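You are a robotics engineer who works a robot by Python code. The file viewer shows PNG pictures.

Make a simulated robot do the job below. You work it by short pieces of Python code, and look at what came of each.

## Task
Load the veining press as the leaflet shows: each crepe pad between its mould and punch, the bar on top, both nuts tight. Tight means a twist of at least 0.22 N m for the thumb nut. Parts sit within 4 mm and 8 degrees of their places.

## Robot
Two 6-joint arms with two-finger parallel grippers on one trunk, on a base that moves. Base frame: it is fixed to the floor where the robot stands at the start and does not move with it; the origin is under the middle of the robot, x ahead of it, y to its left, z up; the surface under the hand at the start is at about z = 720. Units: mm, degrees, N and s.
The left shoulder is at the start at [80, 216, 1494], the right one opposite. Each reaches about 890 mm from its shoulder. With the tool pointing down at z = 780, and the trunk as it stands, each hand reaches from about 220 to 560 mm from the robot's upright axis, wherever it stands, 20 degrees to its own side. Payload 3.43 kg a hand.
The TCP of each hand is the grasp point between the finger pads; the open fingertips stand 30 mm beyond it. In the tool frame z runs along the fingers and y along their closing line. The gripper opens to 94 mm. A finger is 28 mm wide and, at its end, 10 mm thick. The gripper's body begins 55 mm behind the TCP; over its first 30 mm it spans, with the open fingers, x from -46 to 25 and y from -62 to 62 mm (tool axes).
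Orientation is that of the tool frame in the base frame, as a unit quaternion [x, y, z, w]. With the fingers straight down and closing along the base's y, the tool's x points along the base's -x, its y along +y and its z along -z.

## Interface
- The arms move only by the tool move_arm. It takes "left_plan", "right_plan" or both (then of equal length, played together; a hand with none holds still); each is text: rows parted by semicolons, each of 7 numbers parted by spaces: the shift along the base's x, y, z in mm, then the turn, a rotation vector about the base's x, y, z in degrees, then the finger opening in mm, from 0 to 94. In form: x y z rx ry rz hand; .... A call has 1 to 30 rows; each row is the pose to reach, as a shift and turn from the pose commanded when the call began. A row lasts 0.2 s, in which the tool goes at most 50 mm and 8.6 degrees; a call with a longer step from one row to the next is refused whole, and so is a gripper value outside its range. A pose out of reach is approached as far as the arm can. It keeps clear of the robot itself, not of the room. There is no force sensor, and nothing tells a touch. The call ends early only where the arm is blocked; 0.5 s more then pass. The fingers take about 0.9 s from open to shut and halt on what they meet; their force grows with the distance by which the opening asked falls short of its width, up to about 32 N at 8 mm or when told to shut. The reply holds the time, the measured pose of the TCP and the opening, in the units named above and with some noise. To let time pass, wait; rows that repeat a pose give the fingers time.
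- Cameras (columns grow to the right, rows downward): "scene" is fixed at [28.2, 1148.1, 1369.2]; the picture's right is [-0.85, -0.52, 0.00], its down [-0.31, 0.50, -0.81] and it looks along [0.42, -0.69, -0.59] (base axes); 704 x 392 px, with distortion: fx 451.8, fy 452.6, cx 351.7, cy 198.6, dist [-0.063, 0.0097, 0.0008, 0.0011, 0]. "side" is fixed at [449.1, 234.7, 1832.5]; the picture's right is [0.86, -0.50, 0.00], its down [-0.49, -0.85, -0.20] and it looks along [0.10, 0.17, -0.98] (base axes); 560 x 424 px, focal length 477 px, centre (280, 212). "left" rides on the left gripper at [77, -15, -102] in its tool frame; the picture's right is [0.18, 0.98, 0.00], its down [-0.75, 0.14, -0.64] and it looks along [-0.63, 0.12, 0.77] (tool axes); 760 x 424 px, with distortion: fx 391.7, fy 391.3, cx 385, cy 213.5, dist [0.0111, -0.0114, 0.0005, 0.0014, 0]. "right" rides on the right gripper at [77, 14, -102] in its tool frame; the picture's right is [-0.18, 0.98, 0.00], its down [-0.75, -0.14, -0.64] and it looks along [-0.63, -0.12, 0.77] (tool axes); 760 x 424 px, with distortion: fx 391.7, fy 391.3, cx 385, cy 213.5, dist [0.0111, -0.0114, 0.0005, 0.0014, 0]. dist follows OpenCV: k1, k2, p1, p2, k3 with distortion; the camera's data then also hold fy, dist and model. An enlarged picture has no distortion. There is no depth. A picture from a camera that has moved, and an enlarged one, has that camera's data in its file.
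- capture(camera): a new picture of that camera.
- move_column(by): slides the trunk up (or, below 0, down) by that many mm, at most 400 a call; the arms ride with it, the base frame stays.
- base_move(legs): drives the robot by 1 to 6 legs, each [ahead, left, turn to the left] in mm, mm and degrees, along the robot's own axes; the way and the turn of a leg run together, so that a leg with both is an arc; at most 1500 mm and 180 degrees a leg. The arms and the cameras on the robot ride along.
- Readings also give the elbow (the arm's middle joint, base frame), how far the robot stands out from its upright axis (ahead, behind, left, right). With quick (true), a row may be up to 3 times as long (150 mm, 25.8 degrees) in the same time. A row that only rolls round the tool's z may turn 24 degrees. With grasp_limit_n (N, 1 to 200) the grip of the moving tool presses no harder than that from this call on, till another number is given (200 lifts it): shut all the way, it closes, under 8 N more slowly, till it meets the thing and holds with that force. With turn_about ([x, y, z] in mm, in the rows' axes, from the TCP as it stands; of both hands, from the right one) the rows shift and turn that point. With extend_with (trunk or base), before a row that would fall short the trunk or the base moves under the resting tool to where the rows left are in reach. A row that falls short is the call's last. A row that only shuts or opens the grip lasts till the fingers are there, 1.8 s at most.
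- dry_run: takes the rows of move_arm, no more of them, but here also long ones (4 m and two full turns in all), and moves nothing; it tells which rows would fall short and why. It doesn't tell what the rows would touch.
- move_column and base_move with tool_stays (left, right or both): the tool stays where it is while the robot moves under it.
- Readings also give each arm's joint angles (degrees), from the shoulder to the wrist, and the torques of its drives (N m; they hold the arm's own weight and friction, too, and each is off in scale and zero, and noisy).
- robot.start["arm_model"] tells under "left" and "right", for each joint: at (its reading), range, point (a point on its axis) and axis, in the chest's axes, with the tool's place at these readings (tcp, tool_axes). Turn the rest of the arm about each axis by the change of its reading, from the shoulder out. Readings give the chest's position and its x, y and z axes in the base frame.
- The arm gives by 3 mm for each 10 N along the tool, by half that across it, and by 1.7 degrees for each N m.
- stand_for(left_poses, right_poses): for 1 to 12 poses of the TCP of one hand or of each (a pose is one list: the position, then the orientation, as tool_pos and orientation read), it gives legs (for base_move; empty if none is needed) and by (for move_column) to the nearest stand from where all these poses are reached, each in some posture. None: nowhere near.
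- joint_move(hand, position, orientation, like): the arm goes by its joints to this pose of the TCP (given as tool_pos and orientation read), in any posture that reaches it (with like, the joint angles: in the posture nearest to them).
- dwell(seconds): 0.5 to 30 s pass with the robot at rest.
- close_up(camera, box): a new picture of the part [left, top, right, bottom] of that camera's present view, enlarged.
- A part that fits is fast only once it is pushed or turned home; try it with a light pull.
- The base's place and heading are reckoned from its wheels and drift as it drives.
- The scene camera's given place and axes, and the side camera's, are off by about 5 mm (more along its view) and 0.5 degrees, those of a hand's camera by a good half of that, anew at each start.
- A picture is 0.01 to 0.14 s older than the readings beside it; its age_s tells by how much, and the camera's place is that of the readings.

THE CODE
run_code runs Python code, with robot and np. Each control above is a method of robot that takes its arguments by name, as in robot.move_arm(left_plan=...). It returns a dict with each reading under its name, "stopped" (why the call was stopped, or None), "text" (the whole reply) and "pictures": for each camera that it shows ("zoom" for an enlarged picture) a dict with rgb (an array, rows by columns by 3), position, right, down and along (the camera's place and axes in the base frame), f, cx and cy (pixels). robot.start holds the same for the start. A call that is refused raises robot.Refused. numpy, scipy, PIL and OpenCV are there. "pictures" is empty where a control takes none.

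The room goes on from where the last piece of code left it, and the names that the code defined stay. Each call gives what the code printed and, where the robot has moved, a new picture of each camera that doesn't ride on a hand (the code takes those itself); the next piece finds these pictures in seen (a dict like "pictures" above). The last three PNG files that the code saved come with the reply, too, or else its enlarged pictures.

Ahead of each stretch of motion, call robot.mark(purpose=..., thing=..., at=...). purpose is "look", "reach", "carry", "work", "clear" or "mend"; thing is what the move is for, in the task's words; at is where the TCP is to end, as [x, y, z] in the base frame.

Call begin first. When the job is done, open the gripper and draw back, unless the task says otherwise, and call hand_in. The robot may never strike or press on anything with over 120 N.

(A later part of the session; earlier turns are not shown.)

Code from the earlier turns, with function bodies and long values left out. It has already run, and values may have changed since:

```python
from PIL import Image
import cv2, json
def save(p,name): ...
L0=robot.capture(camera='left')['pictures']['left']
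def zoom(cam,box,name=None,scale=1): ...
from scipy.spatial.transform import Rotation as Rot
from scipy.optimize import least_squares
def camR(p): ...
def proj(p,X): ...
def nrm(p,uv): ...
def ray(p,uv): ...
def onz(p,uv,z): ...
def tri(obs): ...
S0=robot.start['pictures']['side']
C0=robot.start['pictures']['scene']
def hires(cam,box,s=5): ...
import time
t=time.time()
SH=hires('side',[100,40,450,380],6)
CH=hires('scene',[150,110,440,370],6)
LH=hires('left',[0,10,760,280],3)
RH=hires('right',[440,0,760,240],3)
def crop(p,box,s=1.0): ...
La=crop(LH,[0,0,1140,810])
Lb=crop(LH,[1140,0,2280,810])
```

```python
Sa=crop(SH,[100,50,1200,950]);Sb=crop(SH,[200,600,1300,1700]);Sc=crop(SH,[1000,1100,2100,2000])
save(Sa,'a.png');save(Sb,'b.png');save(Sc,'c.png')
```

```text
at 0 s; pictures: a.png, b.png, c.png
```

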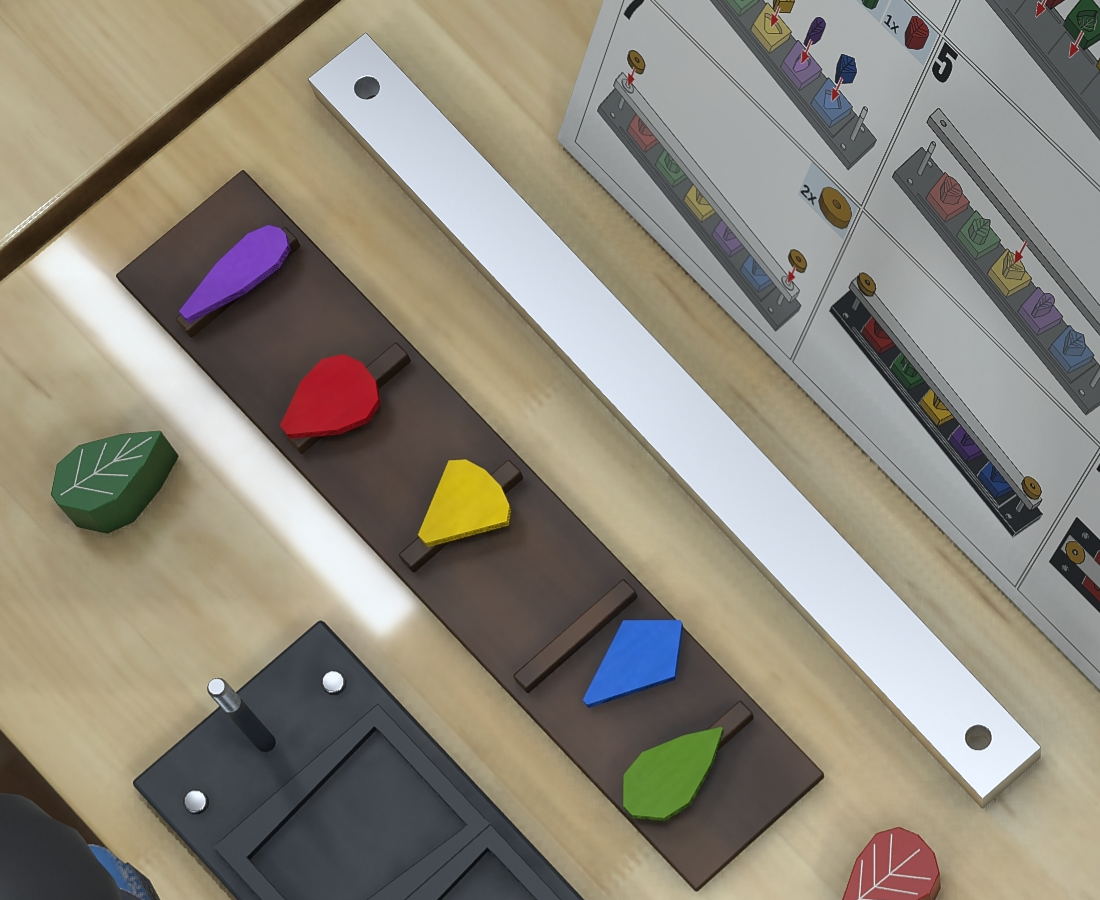

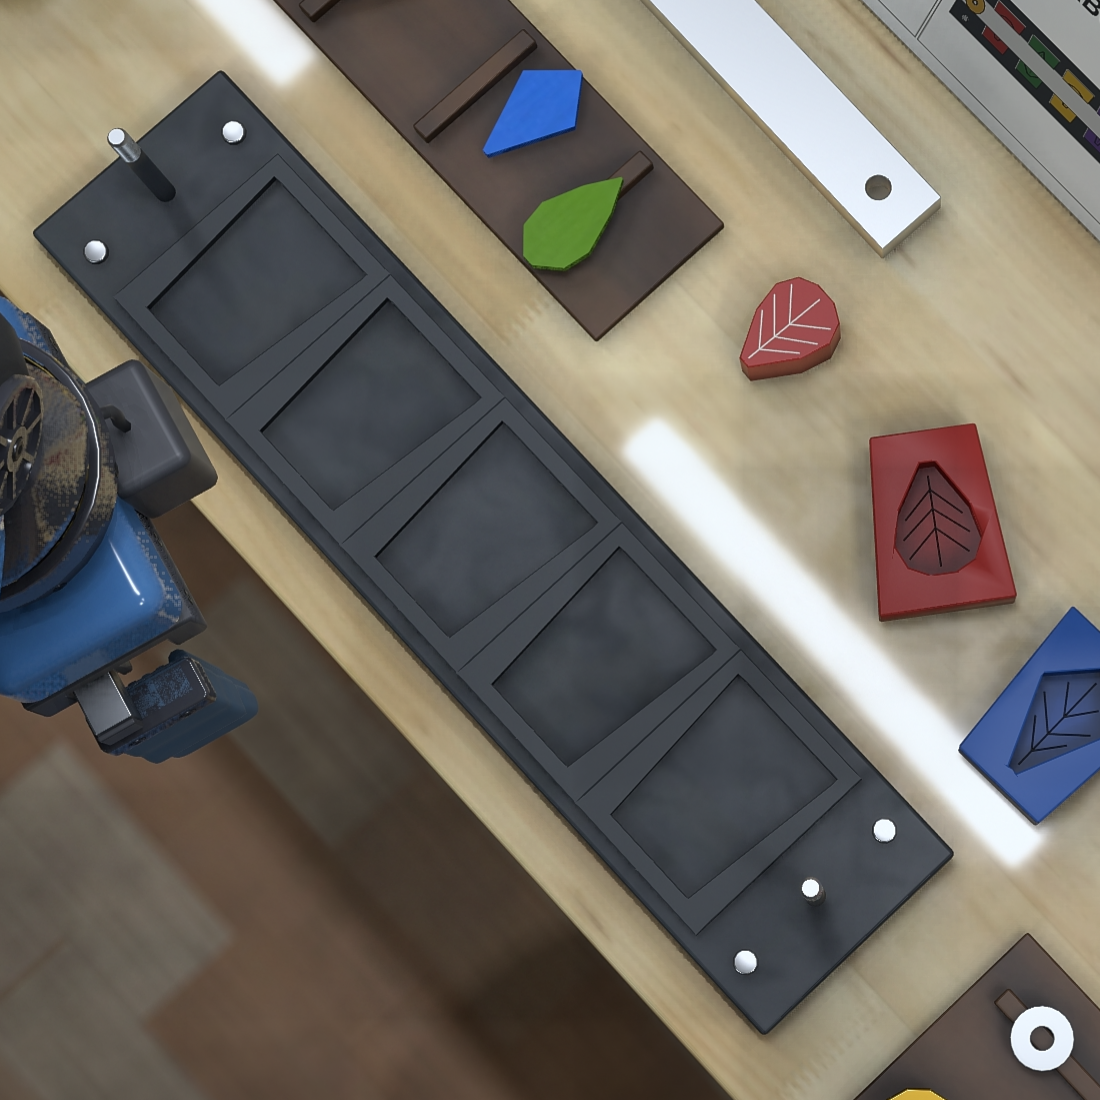

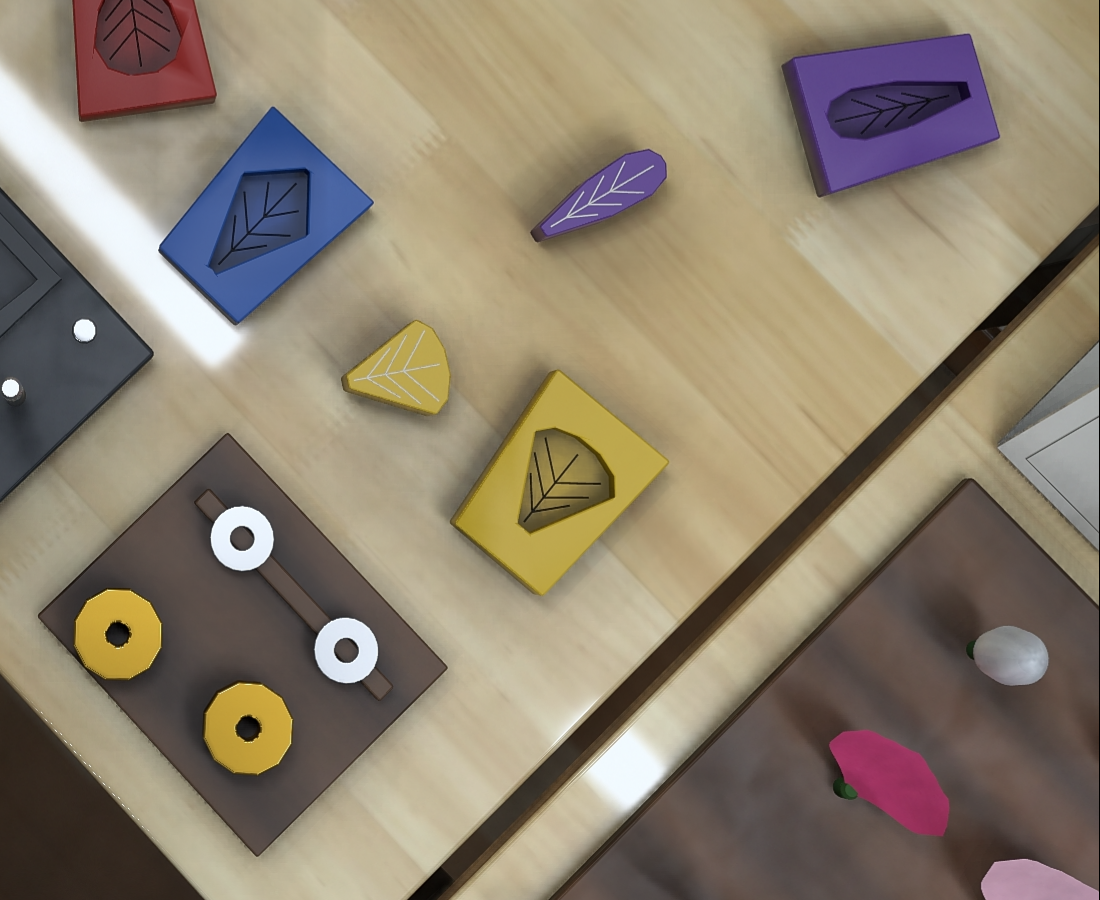

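```python
Ca=crop(CH,[600,50,1700,850]);Cb=crop(CH,[50,700,1400,1560])
Sd=crop(SH,[900,750,2050,1500])
save(Ca,'a.png');save(Cb,'b.png');save(Sd,'c.png')
```

```text
at 0 s; pictures: a.png, b.png, c.png
```

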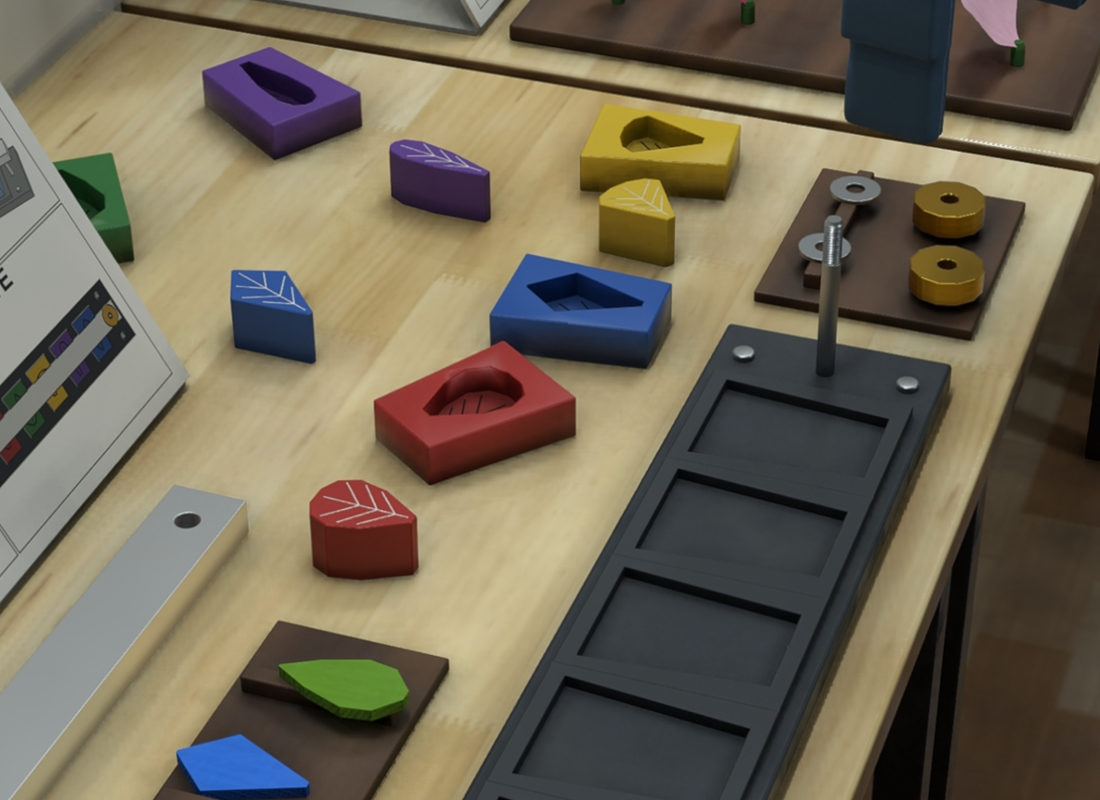

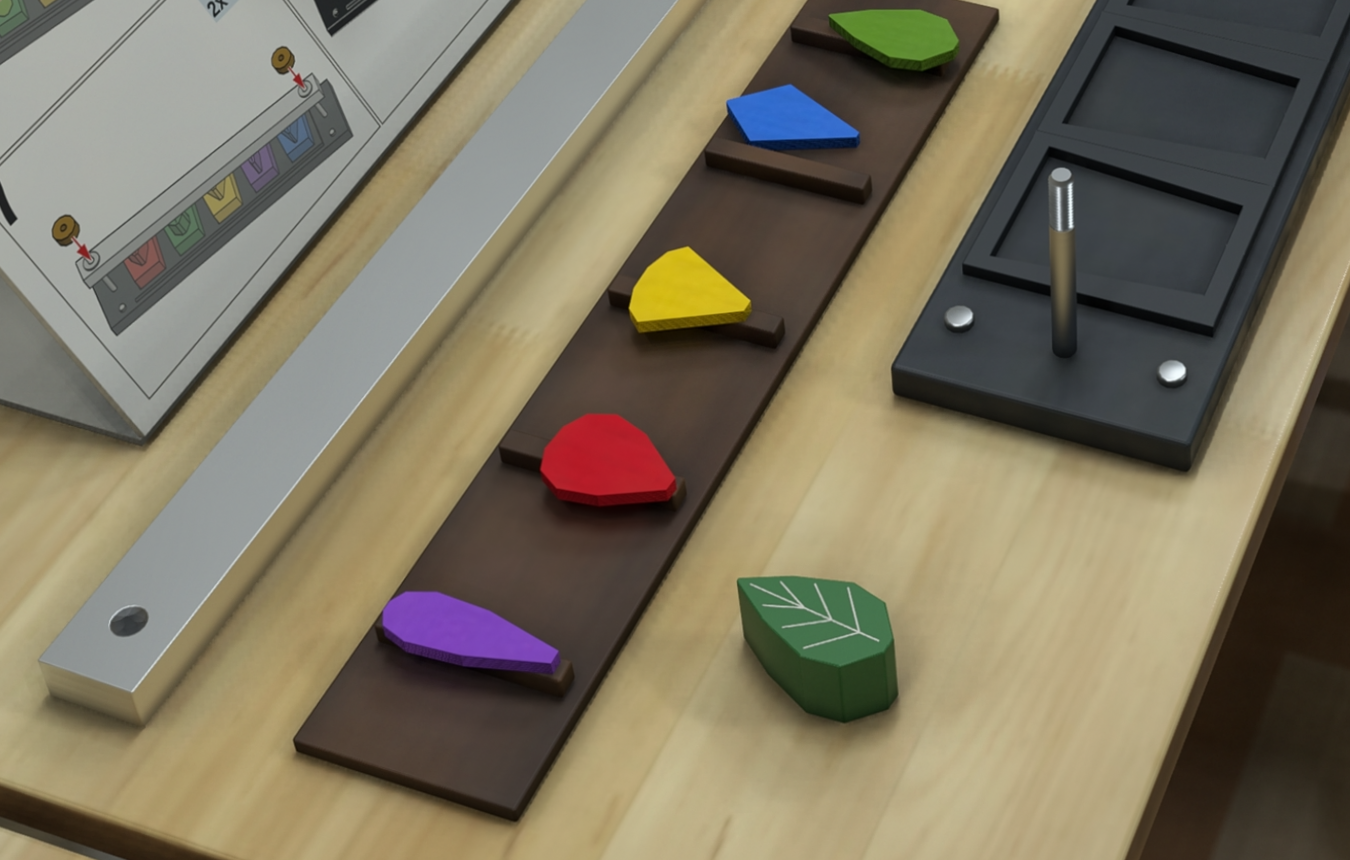

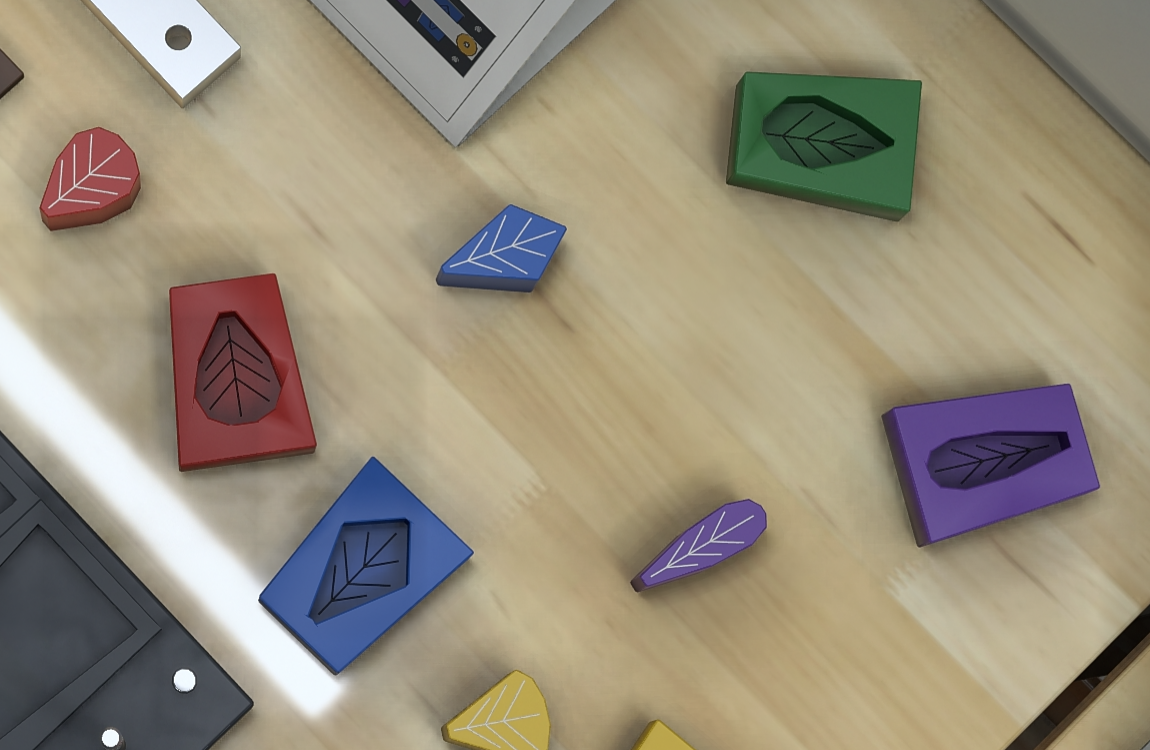

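```python
for q in (Sa,Sb,Sc,Sd):q['cam']='side'
OBS={
'postL':[(Sa,216.5,687),(Cb,1061,175),(Lb,646,320)],
'postR':[(Sb,810.5,888),(Ca,833.5,220),(La,520.5,373)],
'boltLn':[(Sa,195,801),(Cb,1172,371),(Lb,586,116)],
'boltLf':[(Sa,332.5,681.5),(Cb,959,317),(Lb,533,322)],
'boltRn':[(Sb,745,962),(Ca,907.5,383),(La,568,169)],
'boltRf':[(Sb,884,830),(Ca,743.5,352)],
'barL':[(Sa,367,87.5),(Cb,128.5,620.5),(Lb,853,666.5)],
'barR':[(Sa,978,737.5),(Ca,187,520),(Lb,20.5,684)],
'wash1':[(Sc,242,538),(La,371,350.5),(Ca,825,247)],
'wash2':[(Sc,346,650),(La,223,356.5),(Ca,855,188),(RH,208,54)],
'nut1':[(Sc,118,634),(La,299,200),(Ca,947,264)],
'nut2':[(Sc,248,728),(La,152.5,242),(Ca,949,199)],
'pk0':[(Sb,275,176),(Cb,993,256),(Lb,462,327)],
'pk1':[(Sb,367,274),(Cb,1051,148),(Lb,308,333)],
'pk2':[(Sb,146,307),(Cb,1204,296),(Lb,487,124)],
'pk3':[(Sb,219,385),(Cb,1243,206),(Lb,352,130)],
'pk4':[(Sb,838,778),(Ca,725,380)],
'pk5':[(Sb,690,898),(Ca,888,418),(La,663,169)],
'pk6':[(Sb,610,814),(Ca,866,478),(La,793,162)],
'pk7':[(Sb,738,674),(Ca,690,450),(La,856,359)],
'mr0':[(Sd,170,288),(Ca,430,447),(La,984,572)],
'mr1':[(Sd,275,274),(Ca,374,402),(La,939,631)],
'mr2':[(Sd,316,444),(Ca,503,342),(La,785,574)],
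'mr3':[(Sd,179,465),(Ca,576,398)],
'mb0':[(Sd,373,457),(Ca,490,312),(RH,747,192)],
'mb1':[(Sd,473,552),(Ca,527,254),(RH,587,255)],
'mb2':[(Sd,335,673),(Ca,671,283),(RH,582,66)],
'mb3':[(Sd,260,599),(Ca,651,335),(RH,728,10)],
'my0':[(Sc,557,371),(Ca,581,153)],
'my1':[(Sc,669,462),(Ca,603,104)],
'my2':[(Sc,541,595),(Ca,741,123),(La,226,514),(RH,147,262)],
'my3':[(Sc,455,523),(Ca,729,165)],
'mp0':[(Sd,895,408),(Ca,272,123)],
'mp1':[(Sd,1070,384),(Ca,203,70)],
'mp2':[(Sd,1099,487),(Ca,270,48)],
'mp3':[(Sd,928,543),(Ca,360,93)],
'mg0':[(Sd,745,72),(RH,745,613)],
'mg2':[(Sd,910,210),(Ca,112,153)],
'mg3':[(Sd,735,177),(Ca,132,228)],
'pub':[(Sd,566,228),(Ca,231,270),(RH,777,447)],
'pug':[(Sa,161,431),(Cb,738,579),(Lb,875,363)],
'padb':[(Sa,682,620),(Cb,727,101),(Lb,290,577)],
'padg':[(Sa,722,727),(Cb,829,14),(Lb,186,558)],
'tr0':[(Sa,243,171),(Cb,294,741),(Lb,929,546)],
'tr1':[(Sa,117,274),(Cb,516,808),(Lb,1007,404)],
'tr2':[(Sa,823,774),(Ca,279,622),(Lb,92,575)],
'tr3':[(Sa,696,888),(Ca,449,659),(Lb,91,439)],
'tn0':[(Sc,227,434),(Ca,755,292),(La,494,390)],
'tn1':[(Sc,447,667),(Ca,823,169),(La,193,403),(RH,128,150)],
'tn2':[(Sc,258,856),(Ca,1025,202),(La,27,143)],
'tn3':[(Sc,39,615),(Ca,972,330),(La,376,126)],
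}
def corr(p,d):
    """camera corrected by d: shift (camera axes), rotvec (camera axes, rad)"""
    q=dict(p);R=camR(p)
    q['position']=np.array(p['position'])+d[:3]@R
    R2=Rot.from_rotvec(d[3:6]).as_matrix().T@R
    q['right'],q['down'],q['along']=R2
    return q
cams=['side','scene','left','right'];names=list(OBS)
X0=np.array([tri([(p,(u,v)) for p,u,v in OBS[n]])[0] for n in names])
groups=[['postL','postR'],['boltLn','boltLf','boltRn','boltRf'],['barL','barR'],['wash1','wash2'],['nut1','nut2'],[n for n in names if n[:2]=='pk'],[n for n in names if n[0]=='m'],['pub','pug'],[n for n in names if n[:2] in('tr','tn')]]
def res(x,verbose=False):
    D=x[:24].reshape(4,6);X=x[24:].reshape(-1,3);r=[]
    for i,n in enumerate(names):
        for p,u,v in OBS[n]:
            e=proj(corr(p,D[cams.index(p['cam'])]),X[i])[0]-(u,v);r+=list(e/1.2)
            if verbose and np.abs(e).max()>2:print(n,p['cam'],e)
    for k,c in enumerate(cams):
        s=(np.array([3,3,6]),0.35) if k<2 else (np.array([1.8,1.8,3]),0.25)
        r+=list(D[k,:3]/s[0])+list(np.degrees(D[k,3:])/s[1])
    for g in groups:
        z=X[[names.index(n) for n in g],2];r+=list((z-z.mean())/0.2)
    return np.array(r)
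sol=least_squares(res,np.r_[np.zeros(24),X0.ravel()],loss='soft_l1',x_scale='jac')
res(sol.x,True)
D0=sol.x[:24].reshape(4,6);PT=dict(zip(names,sol.x[24:].reshape(-1,3)))
for c,d in zip(cams,D0):print(c,d[:3],np.degrees(d[3:]))
for n in names:print(n,PT[n])
```

```text
pk0 scene [-2.03 -0.19]
pk6 scene [-2.2  -0.09]
pk7 scene [-2.03  1.45]
mr0 scene [-2.16  0.45]
mr0 left [-2.01 -2.01]
mb0 scene [0.1 2. ]
mb2 side [2.75 0.59]
mb2 right [6.59 0.39]
mb3 scene [-2.69 -3.28]
mb3 right [-1.8  -4.58]
my0 scene [0.6  2.12]
my2 right [ 7.51 12.56]
mg3 scene [ 0.66 -3.22]
side [-0.47  0.44  0.85] [-0.23  0.01  0.04]
scene [ 2.15  3.17 -3.47] [-0.03  0.22 -0.33]
left [-1.03  0.37  0.86] [ 0.12 -0.07  0.29]
right [ 0.71  0.7  -0.59] [-0.19 -0.08  0.02]
postL [361.61 652.58 802.72]
postR [447.44 281.46 802.68]
boltLn [326.54 644.42 729.87]
boltLf [396.83 660.78 729.84]
boltRn [412.11 273.2  729.85]
boltRf [482.47 289.68 729.85]
barL [529.52 883.18 729.61]
barR [608.51 510.75 729.63]
wash1 [494.69 192.52 729.32]
wash2 [507.48 137.85 729.34]
nut1 [436.66 185.87 735.38]
nut2 [461.19 132.62 735.36]
pk0 [402.33 634.76 732.27]
pk1 [414.85 580.87 732.22]
pk2 [333.88 612.97 732.23]
pk3 [343.87 570.6  732.25]
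pk4 [477.04 315.49 732.23]
pk5 [405.72 304.66 732.24]
pk6 [395.02 347.28 732.27]
pk7 [463.8  369.12 732.34]
mr0 [554.04 423.76 733.  ]
mr1 [592.09 408.06 732.87]
mr2 [571.71 341.99 732.91]
mr3 [522.14 361.65 732.95]
mb0 [588.52 326.63 733.01]
mb1 [602.55 275.8  732.93]
mb2 [534.12 262.16 732.9 ]
mb3 [522.97 301.91 732.95]
my0 [629.93 185.84 732.99]
my1 [648.33 135.99 732.92]
my2 [580.44 118.56 732.92]
my3 [566.29 157.03 732.96]
mp0 [773.16 241.1  733.  ]
mp1 [836.93 214.81 732.98]
mp2 [824.29 175.9  732.92]
mp3 [755.82 191.08 732.93]
mg0 [795.28 384.45 732.95]
mg2 [820.91 304.21 732.95]
mg3 [768.96 350.62 732.88]
pub [699.   365.82 739.3 ]
pug [385.96 785.43 739.29]
padb [530.09 614.81 724.36]
padg [521.9  564.94 732.9 ]
tr0 [467.43 882.36 718.83]
tr1 [400.25 866.06 718.93]
tr2 [548.38 531.63 718.8 ]
tr3 [481.1  515.84 718.82]
tn0 [510.44 228.75 718.84]
tn1 [537.74 112.42 718.87]
tn2 [440.93  89.91 718.82]
tn3 [413.86 206.57 718.84]
at 0 s; pictures: none, as the robot has not moved
```

```python
DC=dict(zip(cams,D0))
O=(PT['postL']+PT['postR'])/2;O[2]=0
dv=PT['postL']-PT['postR'];TH=np.arctan2(dv[1],dv[0])-np.pi/2
RT=Rot.from_euler('z',TH).as_matrix()
print(O,np.degrees(TH),np.linalg.norm(dv))
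def T2W(x):return np.array(x,float)@RT.T+O
def W2T(x):return (np.array(x,float)-O)@RT
def toT(p):
    q=dict(p);q['position']=W2T(p['position']);q['right'],q['down'],q['along']=camR(p)@RT;return q
def fix(p,cam=None):
    return toT(corr(p,DC[cam or p['cam']]))
SHt,CHt,LHt,RHt=[fix(p) for p in (SH,CH,LH,RH)]
def ortho(p,c,z,w,h=None,s=8,grid=10,polys=(),ang=0):
    """top view, up=+u, left=+v; c centre (u,v); w along v, h along u"""
    h=h or w
    W,H=int(w*s),int(h*s)
    jj,ii=np.meshgrid(np.arange(W)+.5,np.arange(H)+.5)
    U=c[0]-(ii-H/2)/s;V=c[1]-(jj-W/2)/s
    uv=proj(p,np.c_[U.ravel(),V.ravel(),np.full(U.size,z)]).astype(np.float32)-0.5
    im=cv2.remap(p['rgb'],uv[:,0].reshape(H,W),uv[:,1].reshape(H,W),cv2.INTER_CUBIC)
    im=np.ascontiguousarray(im)
    px=lambda u,v:(W/2-(v-c[1])*s-.5,H/2-(u-c[0])*s-.5)
    if grid:
        for u in np.arange(np.ceil((c[0]-h/2)/grid)*grid,c[0]+h/2,grid):
            y=int(round(px(u,0)[1]));cv2.line(im,(0,y),(8,y),(255,255,0),1);cv2.putText(im,'%d'%u,(10,y+4),0,0.38,(255,255,0),1,cv2.LINE_AA)
        for v in np.arange(np.ceil((c[1]-w/2)/grid)*grid,c[1]+w/2,grid):
            x=int(round(px(0,v)[0]));cv2.line(im,(x,0),(x,8),(255,255,0),1);cv2.putText(im,'%d'%v,(x-12,20),0,0.38,(255,255,0),1,cv2.LINE_AA)
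    for P in polys:
        pts=np.array([px(a[0],a[1]) for a in P])
        cv2.polylines(im,[np.round(pts*16).astype(np.int32)],True,(0,255,255),1,cv2.LINE_AA,4)
    return im
def put(im,name):Image.fromarray(im).save(name)
put(ortho(SHt,(160,0),725,900,560,s=1.4,grid=50),'a.png')
for n in names:print(n,W2T(PT[n]),end='; ')
print(W2T([0,0,0]),W2T(SHt['position']*0+[449,235,0]))
zoom('scene',[285,240,420,392],'b.png',1.6)
zoom('scene',[340,130,660,392],'c.png',1.6)
```

```text
[404.53 467.02   0.  ] 13.022933014798598 380.9162589072013
postL [  0.   190.46 802.72]; postR [  -0.   -190.46  802.68]; boltLn [-36.01 190.41 729.87]; boltLf [ 36.16 190.51 729.84]; boltRn [ -36.29 -190.54  729.85]; boltRf [  35.98 -190.34  729.85]; barL [215.56 377.29 729.61]; barR [208.59  -3.36 729.63]; wash1 [  25.99 -287.76  729.32]; wash2 [  26.14 -343.9   729.34]; nut1 [ -32.05 -281.17  735.38]; nut2 [ -20.14 -338.57  735.36]; pk0 [ 35.66 163.92 732.27]; pk1 [ 35.71 108.59 732.22]; pk2 [-35.94 158.11 732.23]; pk3 [-35.75 114.58 732.25]; pk4 [  36.51 -163.97  732.23]; pk5 [ -35.43 -158.45  732.24]; pk6 [ -36.25 -114.52  732.27]; pk7 [  35.69 -108.74  732.34]; mr0 [135.92 -75.84 733.  ]; mr1 [169.46 -99.71 732.87]; mr2 [ 134.71 -159.49  732.91]; mr3 [  90.84 -129.17  732.95]; mb0 [ 147.63 -178.24  733.01]; mb1 [ 149.84 -230.92  732.93]; mb2 [  80.09 -228.8   732.9 ]; mb3 [  78.19 -187.55  732.95]; my0 [ 156.25 -324.75  732.99]; my1 [ 162.94 -377.45  732.92]; my2 [  92.86 -379.14  732.92]; my3 [  87.75 -338.47  732.96]; mp0 [ 308.24 -303.18  733.  ]; mp1 [ 364.45 -343.16  732.98]; mp2 [ 343.37 -378.22  732.92]; mp3 [ 280.08 -348.    732.93]; mg0 [ 362.1  -168.5   732.95]; mg2 [ 368.99 -252.45  732.95]; mg3 [ 328.83 -195.53  732.88]; pub [ 264.1  -164.96  739.3 ]; pug [ 53.66 314.4  739.29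]; padb [155.64 115.69 724.36]; padg [136.43  68.95 732.9 ]; tr0 [154.88 390.49 718.83]; tr1 [ 85.76 389.74 718.93]; tr2 [154.72  30.53 718.8 ]; tr3 [ 85.61  30.31 718.82]; tn0 [  49.5  -256.01  718.84]; tn1 [  49.88 -375.5   718.87]; tn2 [ -49.51 -375.62  718.82]; tn3 [ -49.6  -255.85  718.84]; [-499.36 -363.85    0.  ] [  -8.95 -236.08    0.  ]
at 0 s; pictures: a.png, b.png, c.png
```

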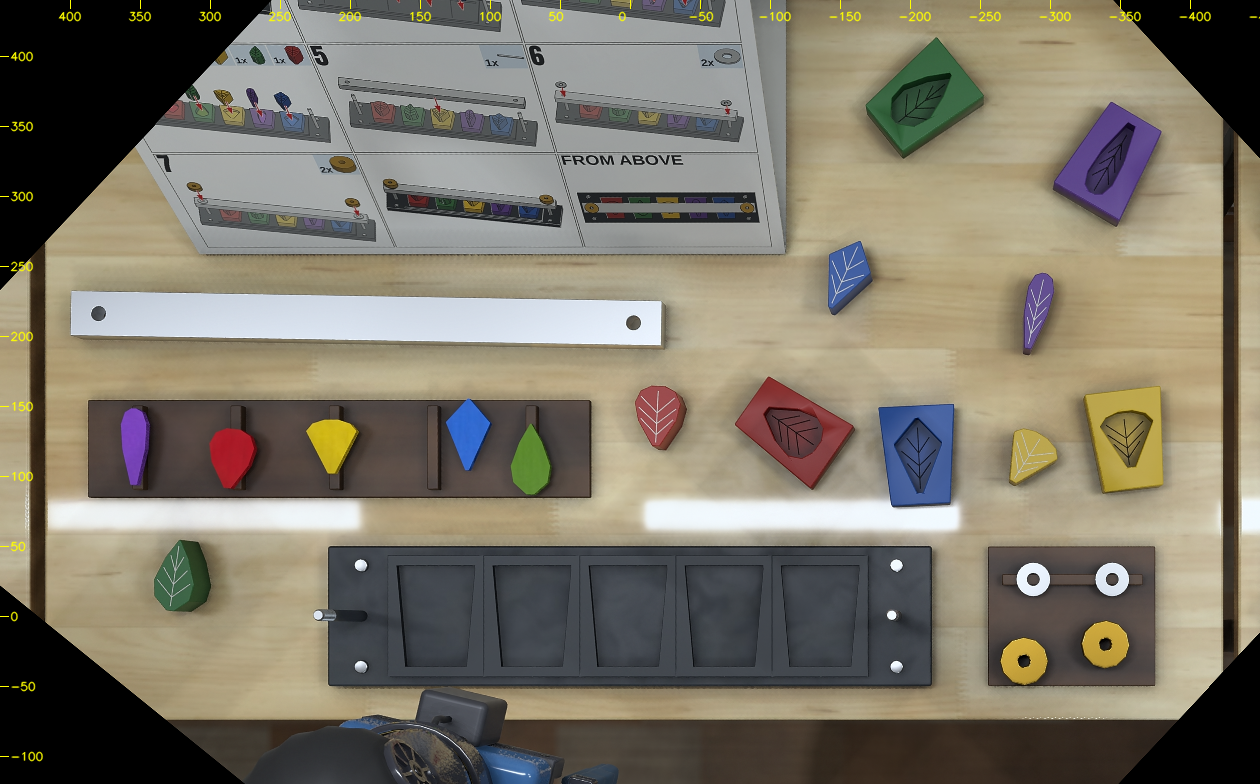

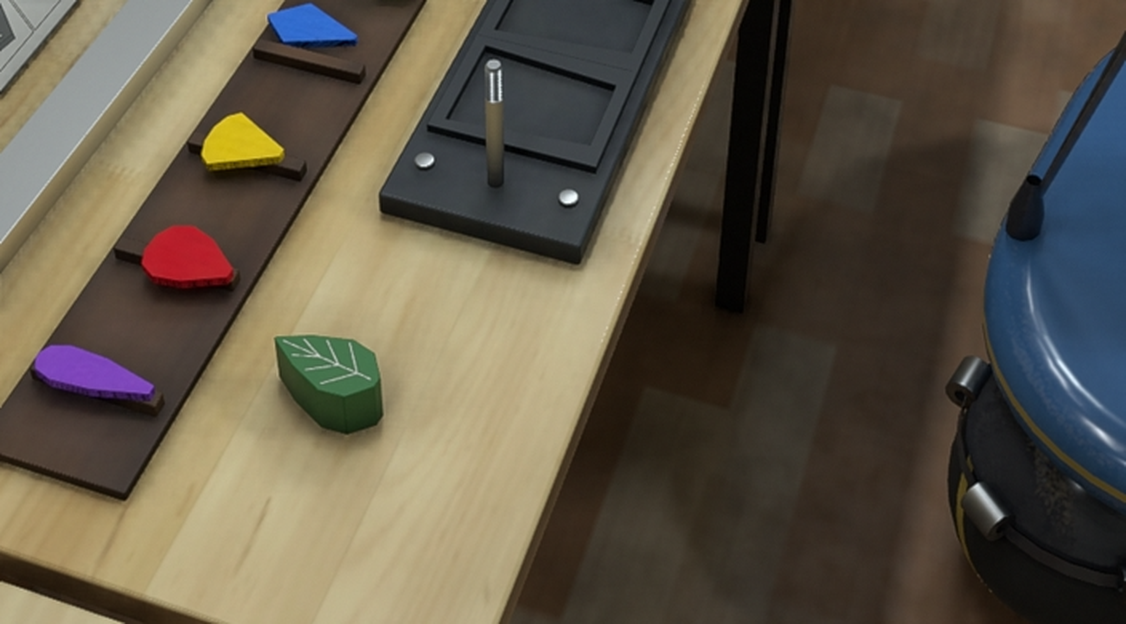

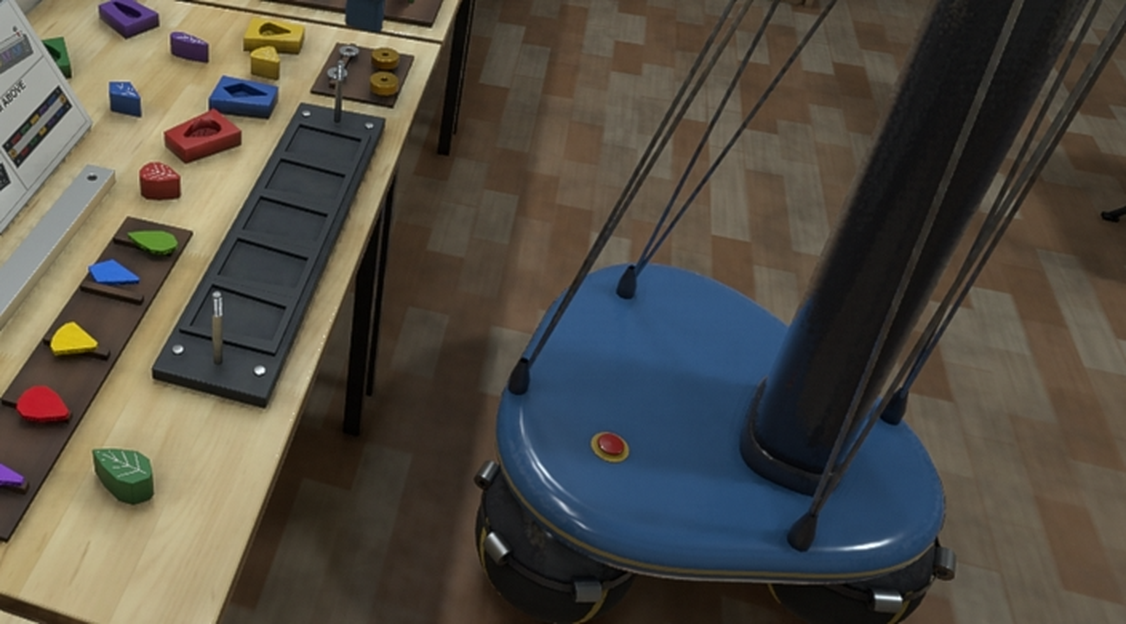

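```python
S0t=fix(S0,'side');C0t=fix(C0,'scene')
print('button',tri([(S0,(194,393)),(C0,(504,321))]))
for z in (250,280,310):print(z,onz(C0,[(466,297),(513,255),(573,345),(448,365)],z))
print('legs',onz(C0t,[(396,313),(435,195),(402,296)],0))
print('leaflet BL',tri([(S0t,(210,72)),(C0t,(183,299))]))
print('leaflet BR',tri([(S0t,(326,189)),(C0t,(281,181))]))
print('leaflet TR',tri([(S0t,(396,103)),(C0t,(216,77))]))
AM=robot.start['arm_model']
def fk(hand,q,allp=False):
    m=AM[hand];R=np.eye(3);t=np.zeros(3);pts=[]
    for i in range(7):
        p=np.array(m['point'][i]);pts.append(R@p+t)
        a=np.array(m['axis'][i])
        if np.linalg.norm(a)<.5:continue
        Ri=Rot.from_rotvec(a/np.linalg.norm(a)*np.radians(q[i]-m['at'][i])).as_matrix()
        t=R@(p-Ri@p)+t;R=R@Ri
    X=R@np.array(m['tcp'])+t;A=R@np.array(m['tool_axes']).T
    return (X,A,np.array(pts)) if allp else (X,A)
def ikdown(hand,x,yaw):
    """x in chest axes, tool straight down; returns joints or None"""
    sg=1 if hand=='left' else -1
    sh=np.array([79.7,215.6*sg,0.1]);w=np.array(x)+[0,0,205]-sh
    az=np.degrees(np.arctan2(w[1],w[0]));r=np.hypot(w[0],w[1]);d=np.hypot(r,w[2])
    l1,l2=364.3,319.7
    if d>l1+l2:return None
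    b=np.degrees(np.arccos((l1*l1+d*d-l2*l2)/(2*l1*d)));e=180-np.degrees(np.arccos((l1*l1+l2*l2-d*d)/(2*l1*l2)))
    a1=np.degrees(np.arctan2(r,-w[2]))-b
    q2=a1-5.05-0.8;q4=e+(115.03-(107.6-5.05))
    return np.array([az*sg,q2,0,q4,0,-(q2+q4),sg*(yaw-az)*(1 if hand=='left' else 1)]),d
for h in('left','right'):print(ikdown(h,AM[h]['tcp'],0),AM[h]['at'])
```

```text
button (array([ 93.42, 149.11, 266.13]), array([4.1, 4.1]))
250 [[ 234.    104.52  250.  ]
 [ 157.55 -175.01  250.  ]
 [-105.52  118.72  250.  ]
 [ 188.19  371.86  250.  ]]
280 [[ 228.48  132.49  280.  ]
 [ 154.08 -139.55  280.  ]
 [-101.93  146.31  280.  ]
 [ 183.9   392.67  280.  ]]
310 [[ 222.96  160.46  310.  ]
 [ 150.62 -104.08  310.  ]
 [ -98.35  173.9   310.  ]
 [ 179.61  413.48  310.  ]]
legs [[  -22.6   -384.59     0.  ]
 [  -25.19 -1208.28     0.  ]
 [  -24.17  -475.88     0.  ]]
leaflet BL (array([262.5 , 310.84, 716.44]), array([1.8, 1.8]))
leaflet BR (array([ 261.59, -109.31,  718.94]), array([0.3, 0.3]))
leaflet TR (array([ 410.51, -110.7 ,  980.45]), array([2., 2.]))
(array([  45.55,   -0.78,    0.  ,  115.03,    0.  , -114.25,  -45.55]), np.float64(429.29974376884974)) [45.59, -0.8, 0.0, 115.03, 0.04, -114.2, -45.53]
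(array([ -31.73,   17.44,    0.  ,   97.67,    0.  , -115.11,   31.73]), np.float64(504.43244344510595)) [-31.75, 17.44, 0.0, 97.65, 0.0, -115.1, 31.74]
at 0 s; pictures: none, as the robot has not moved
```

```python
COL=['red','green','yellow','purple','blue']
PKV=dict(zip(COL,[136.2,68.1,0,-68.1,-136.2]))
m0={'red':(133,-116),'green':(369,-209),'yellow':(125,-355),'purple':(324,-343),'blue':(114,-206)}
pd0={'purple':(121,351),'red':(113,282),'yellow':(121,211),'blue':(130,115),'green':(112,70)}
pu0={'green':(28,314),'red':(141,-24),'blue':(242,-156),'purple':(215,-296),'yellow':(115,-290)}
def sheet(ims,n):
    h=max(i.shape[0] for i in ims);w=max(i.shape[1] for i in ims)
    rows=(len(ims)+n-1)//n
    S=np.zeros((rows*h,n*w,3),np.uint8)
    for k,i in enumerate(ims):S[k//n*h:k//n*h+i.shape[0],k%n*w:k%n*w+i.shape[1]]=i
    return S
put(sheet([ortho(SHt,m0[c],733,100,s=4.4) for c in COL],3),'a.png')
put(sheet([ortho(SHt,pd0[c],724.3 if c=='blue' else 732.5,70,s=6.3) for c in COL],3),'b.png')
put(sheet([ortho(SHt,pu0[c],739.3,70,s=6.3) for c in COL],3),'c.png')
```

```text
at 0 s; pictures: a.png, b.png, c.png
```

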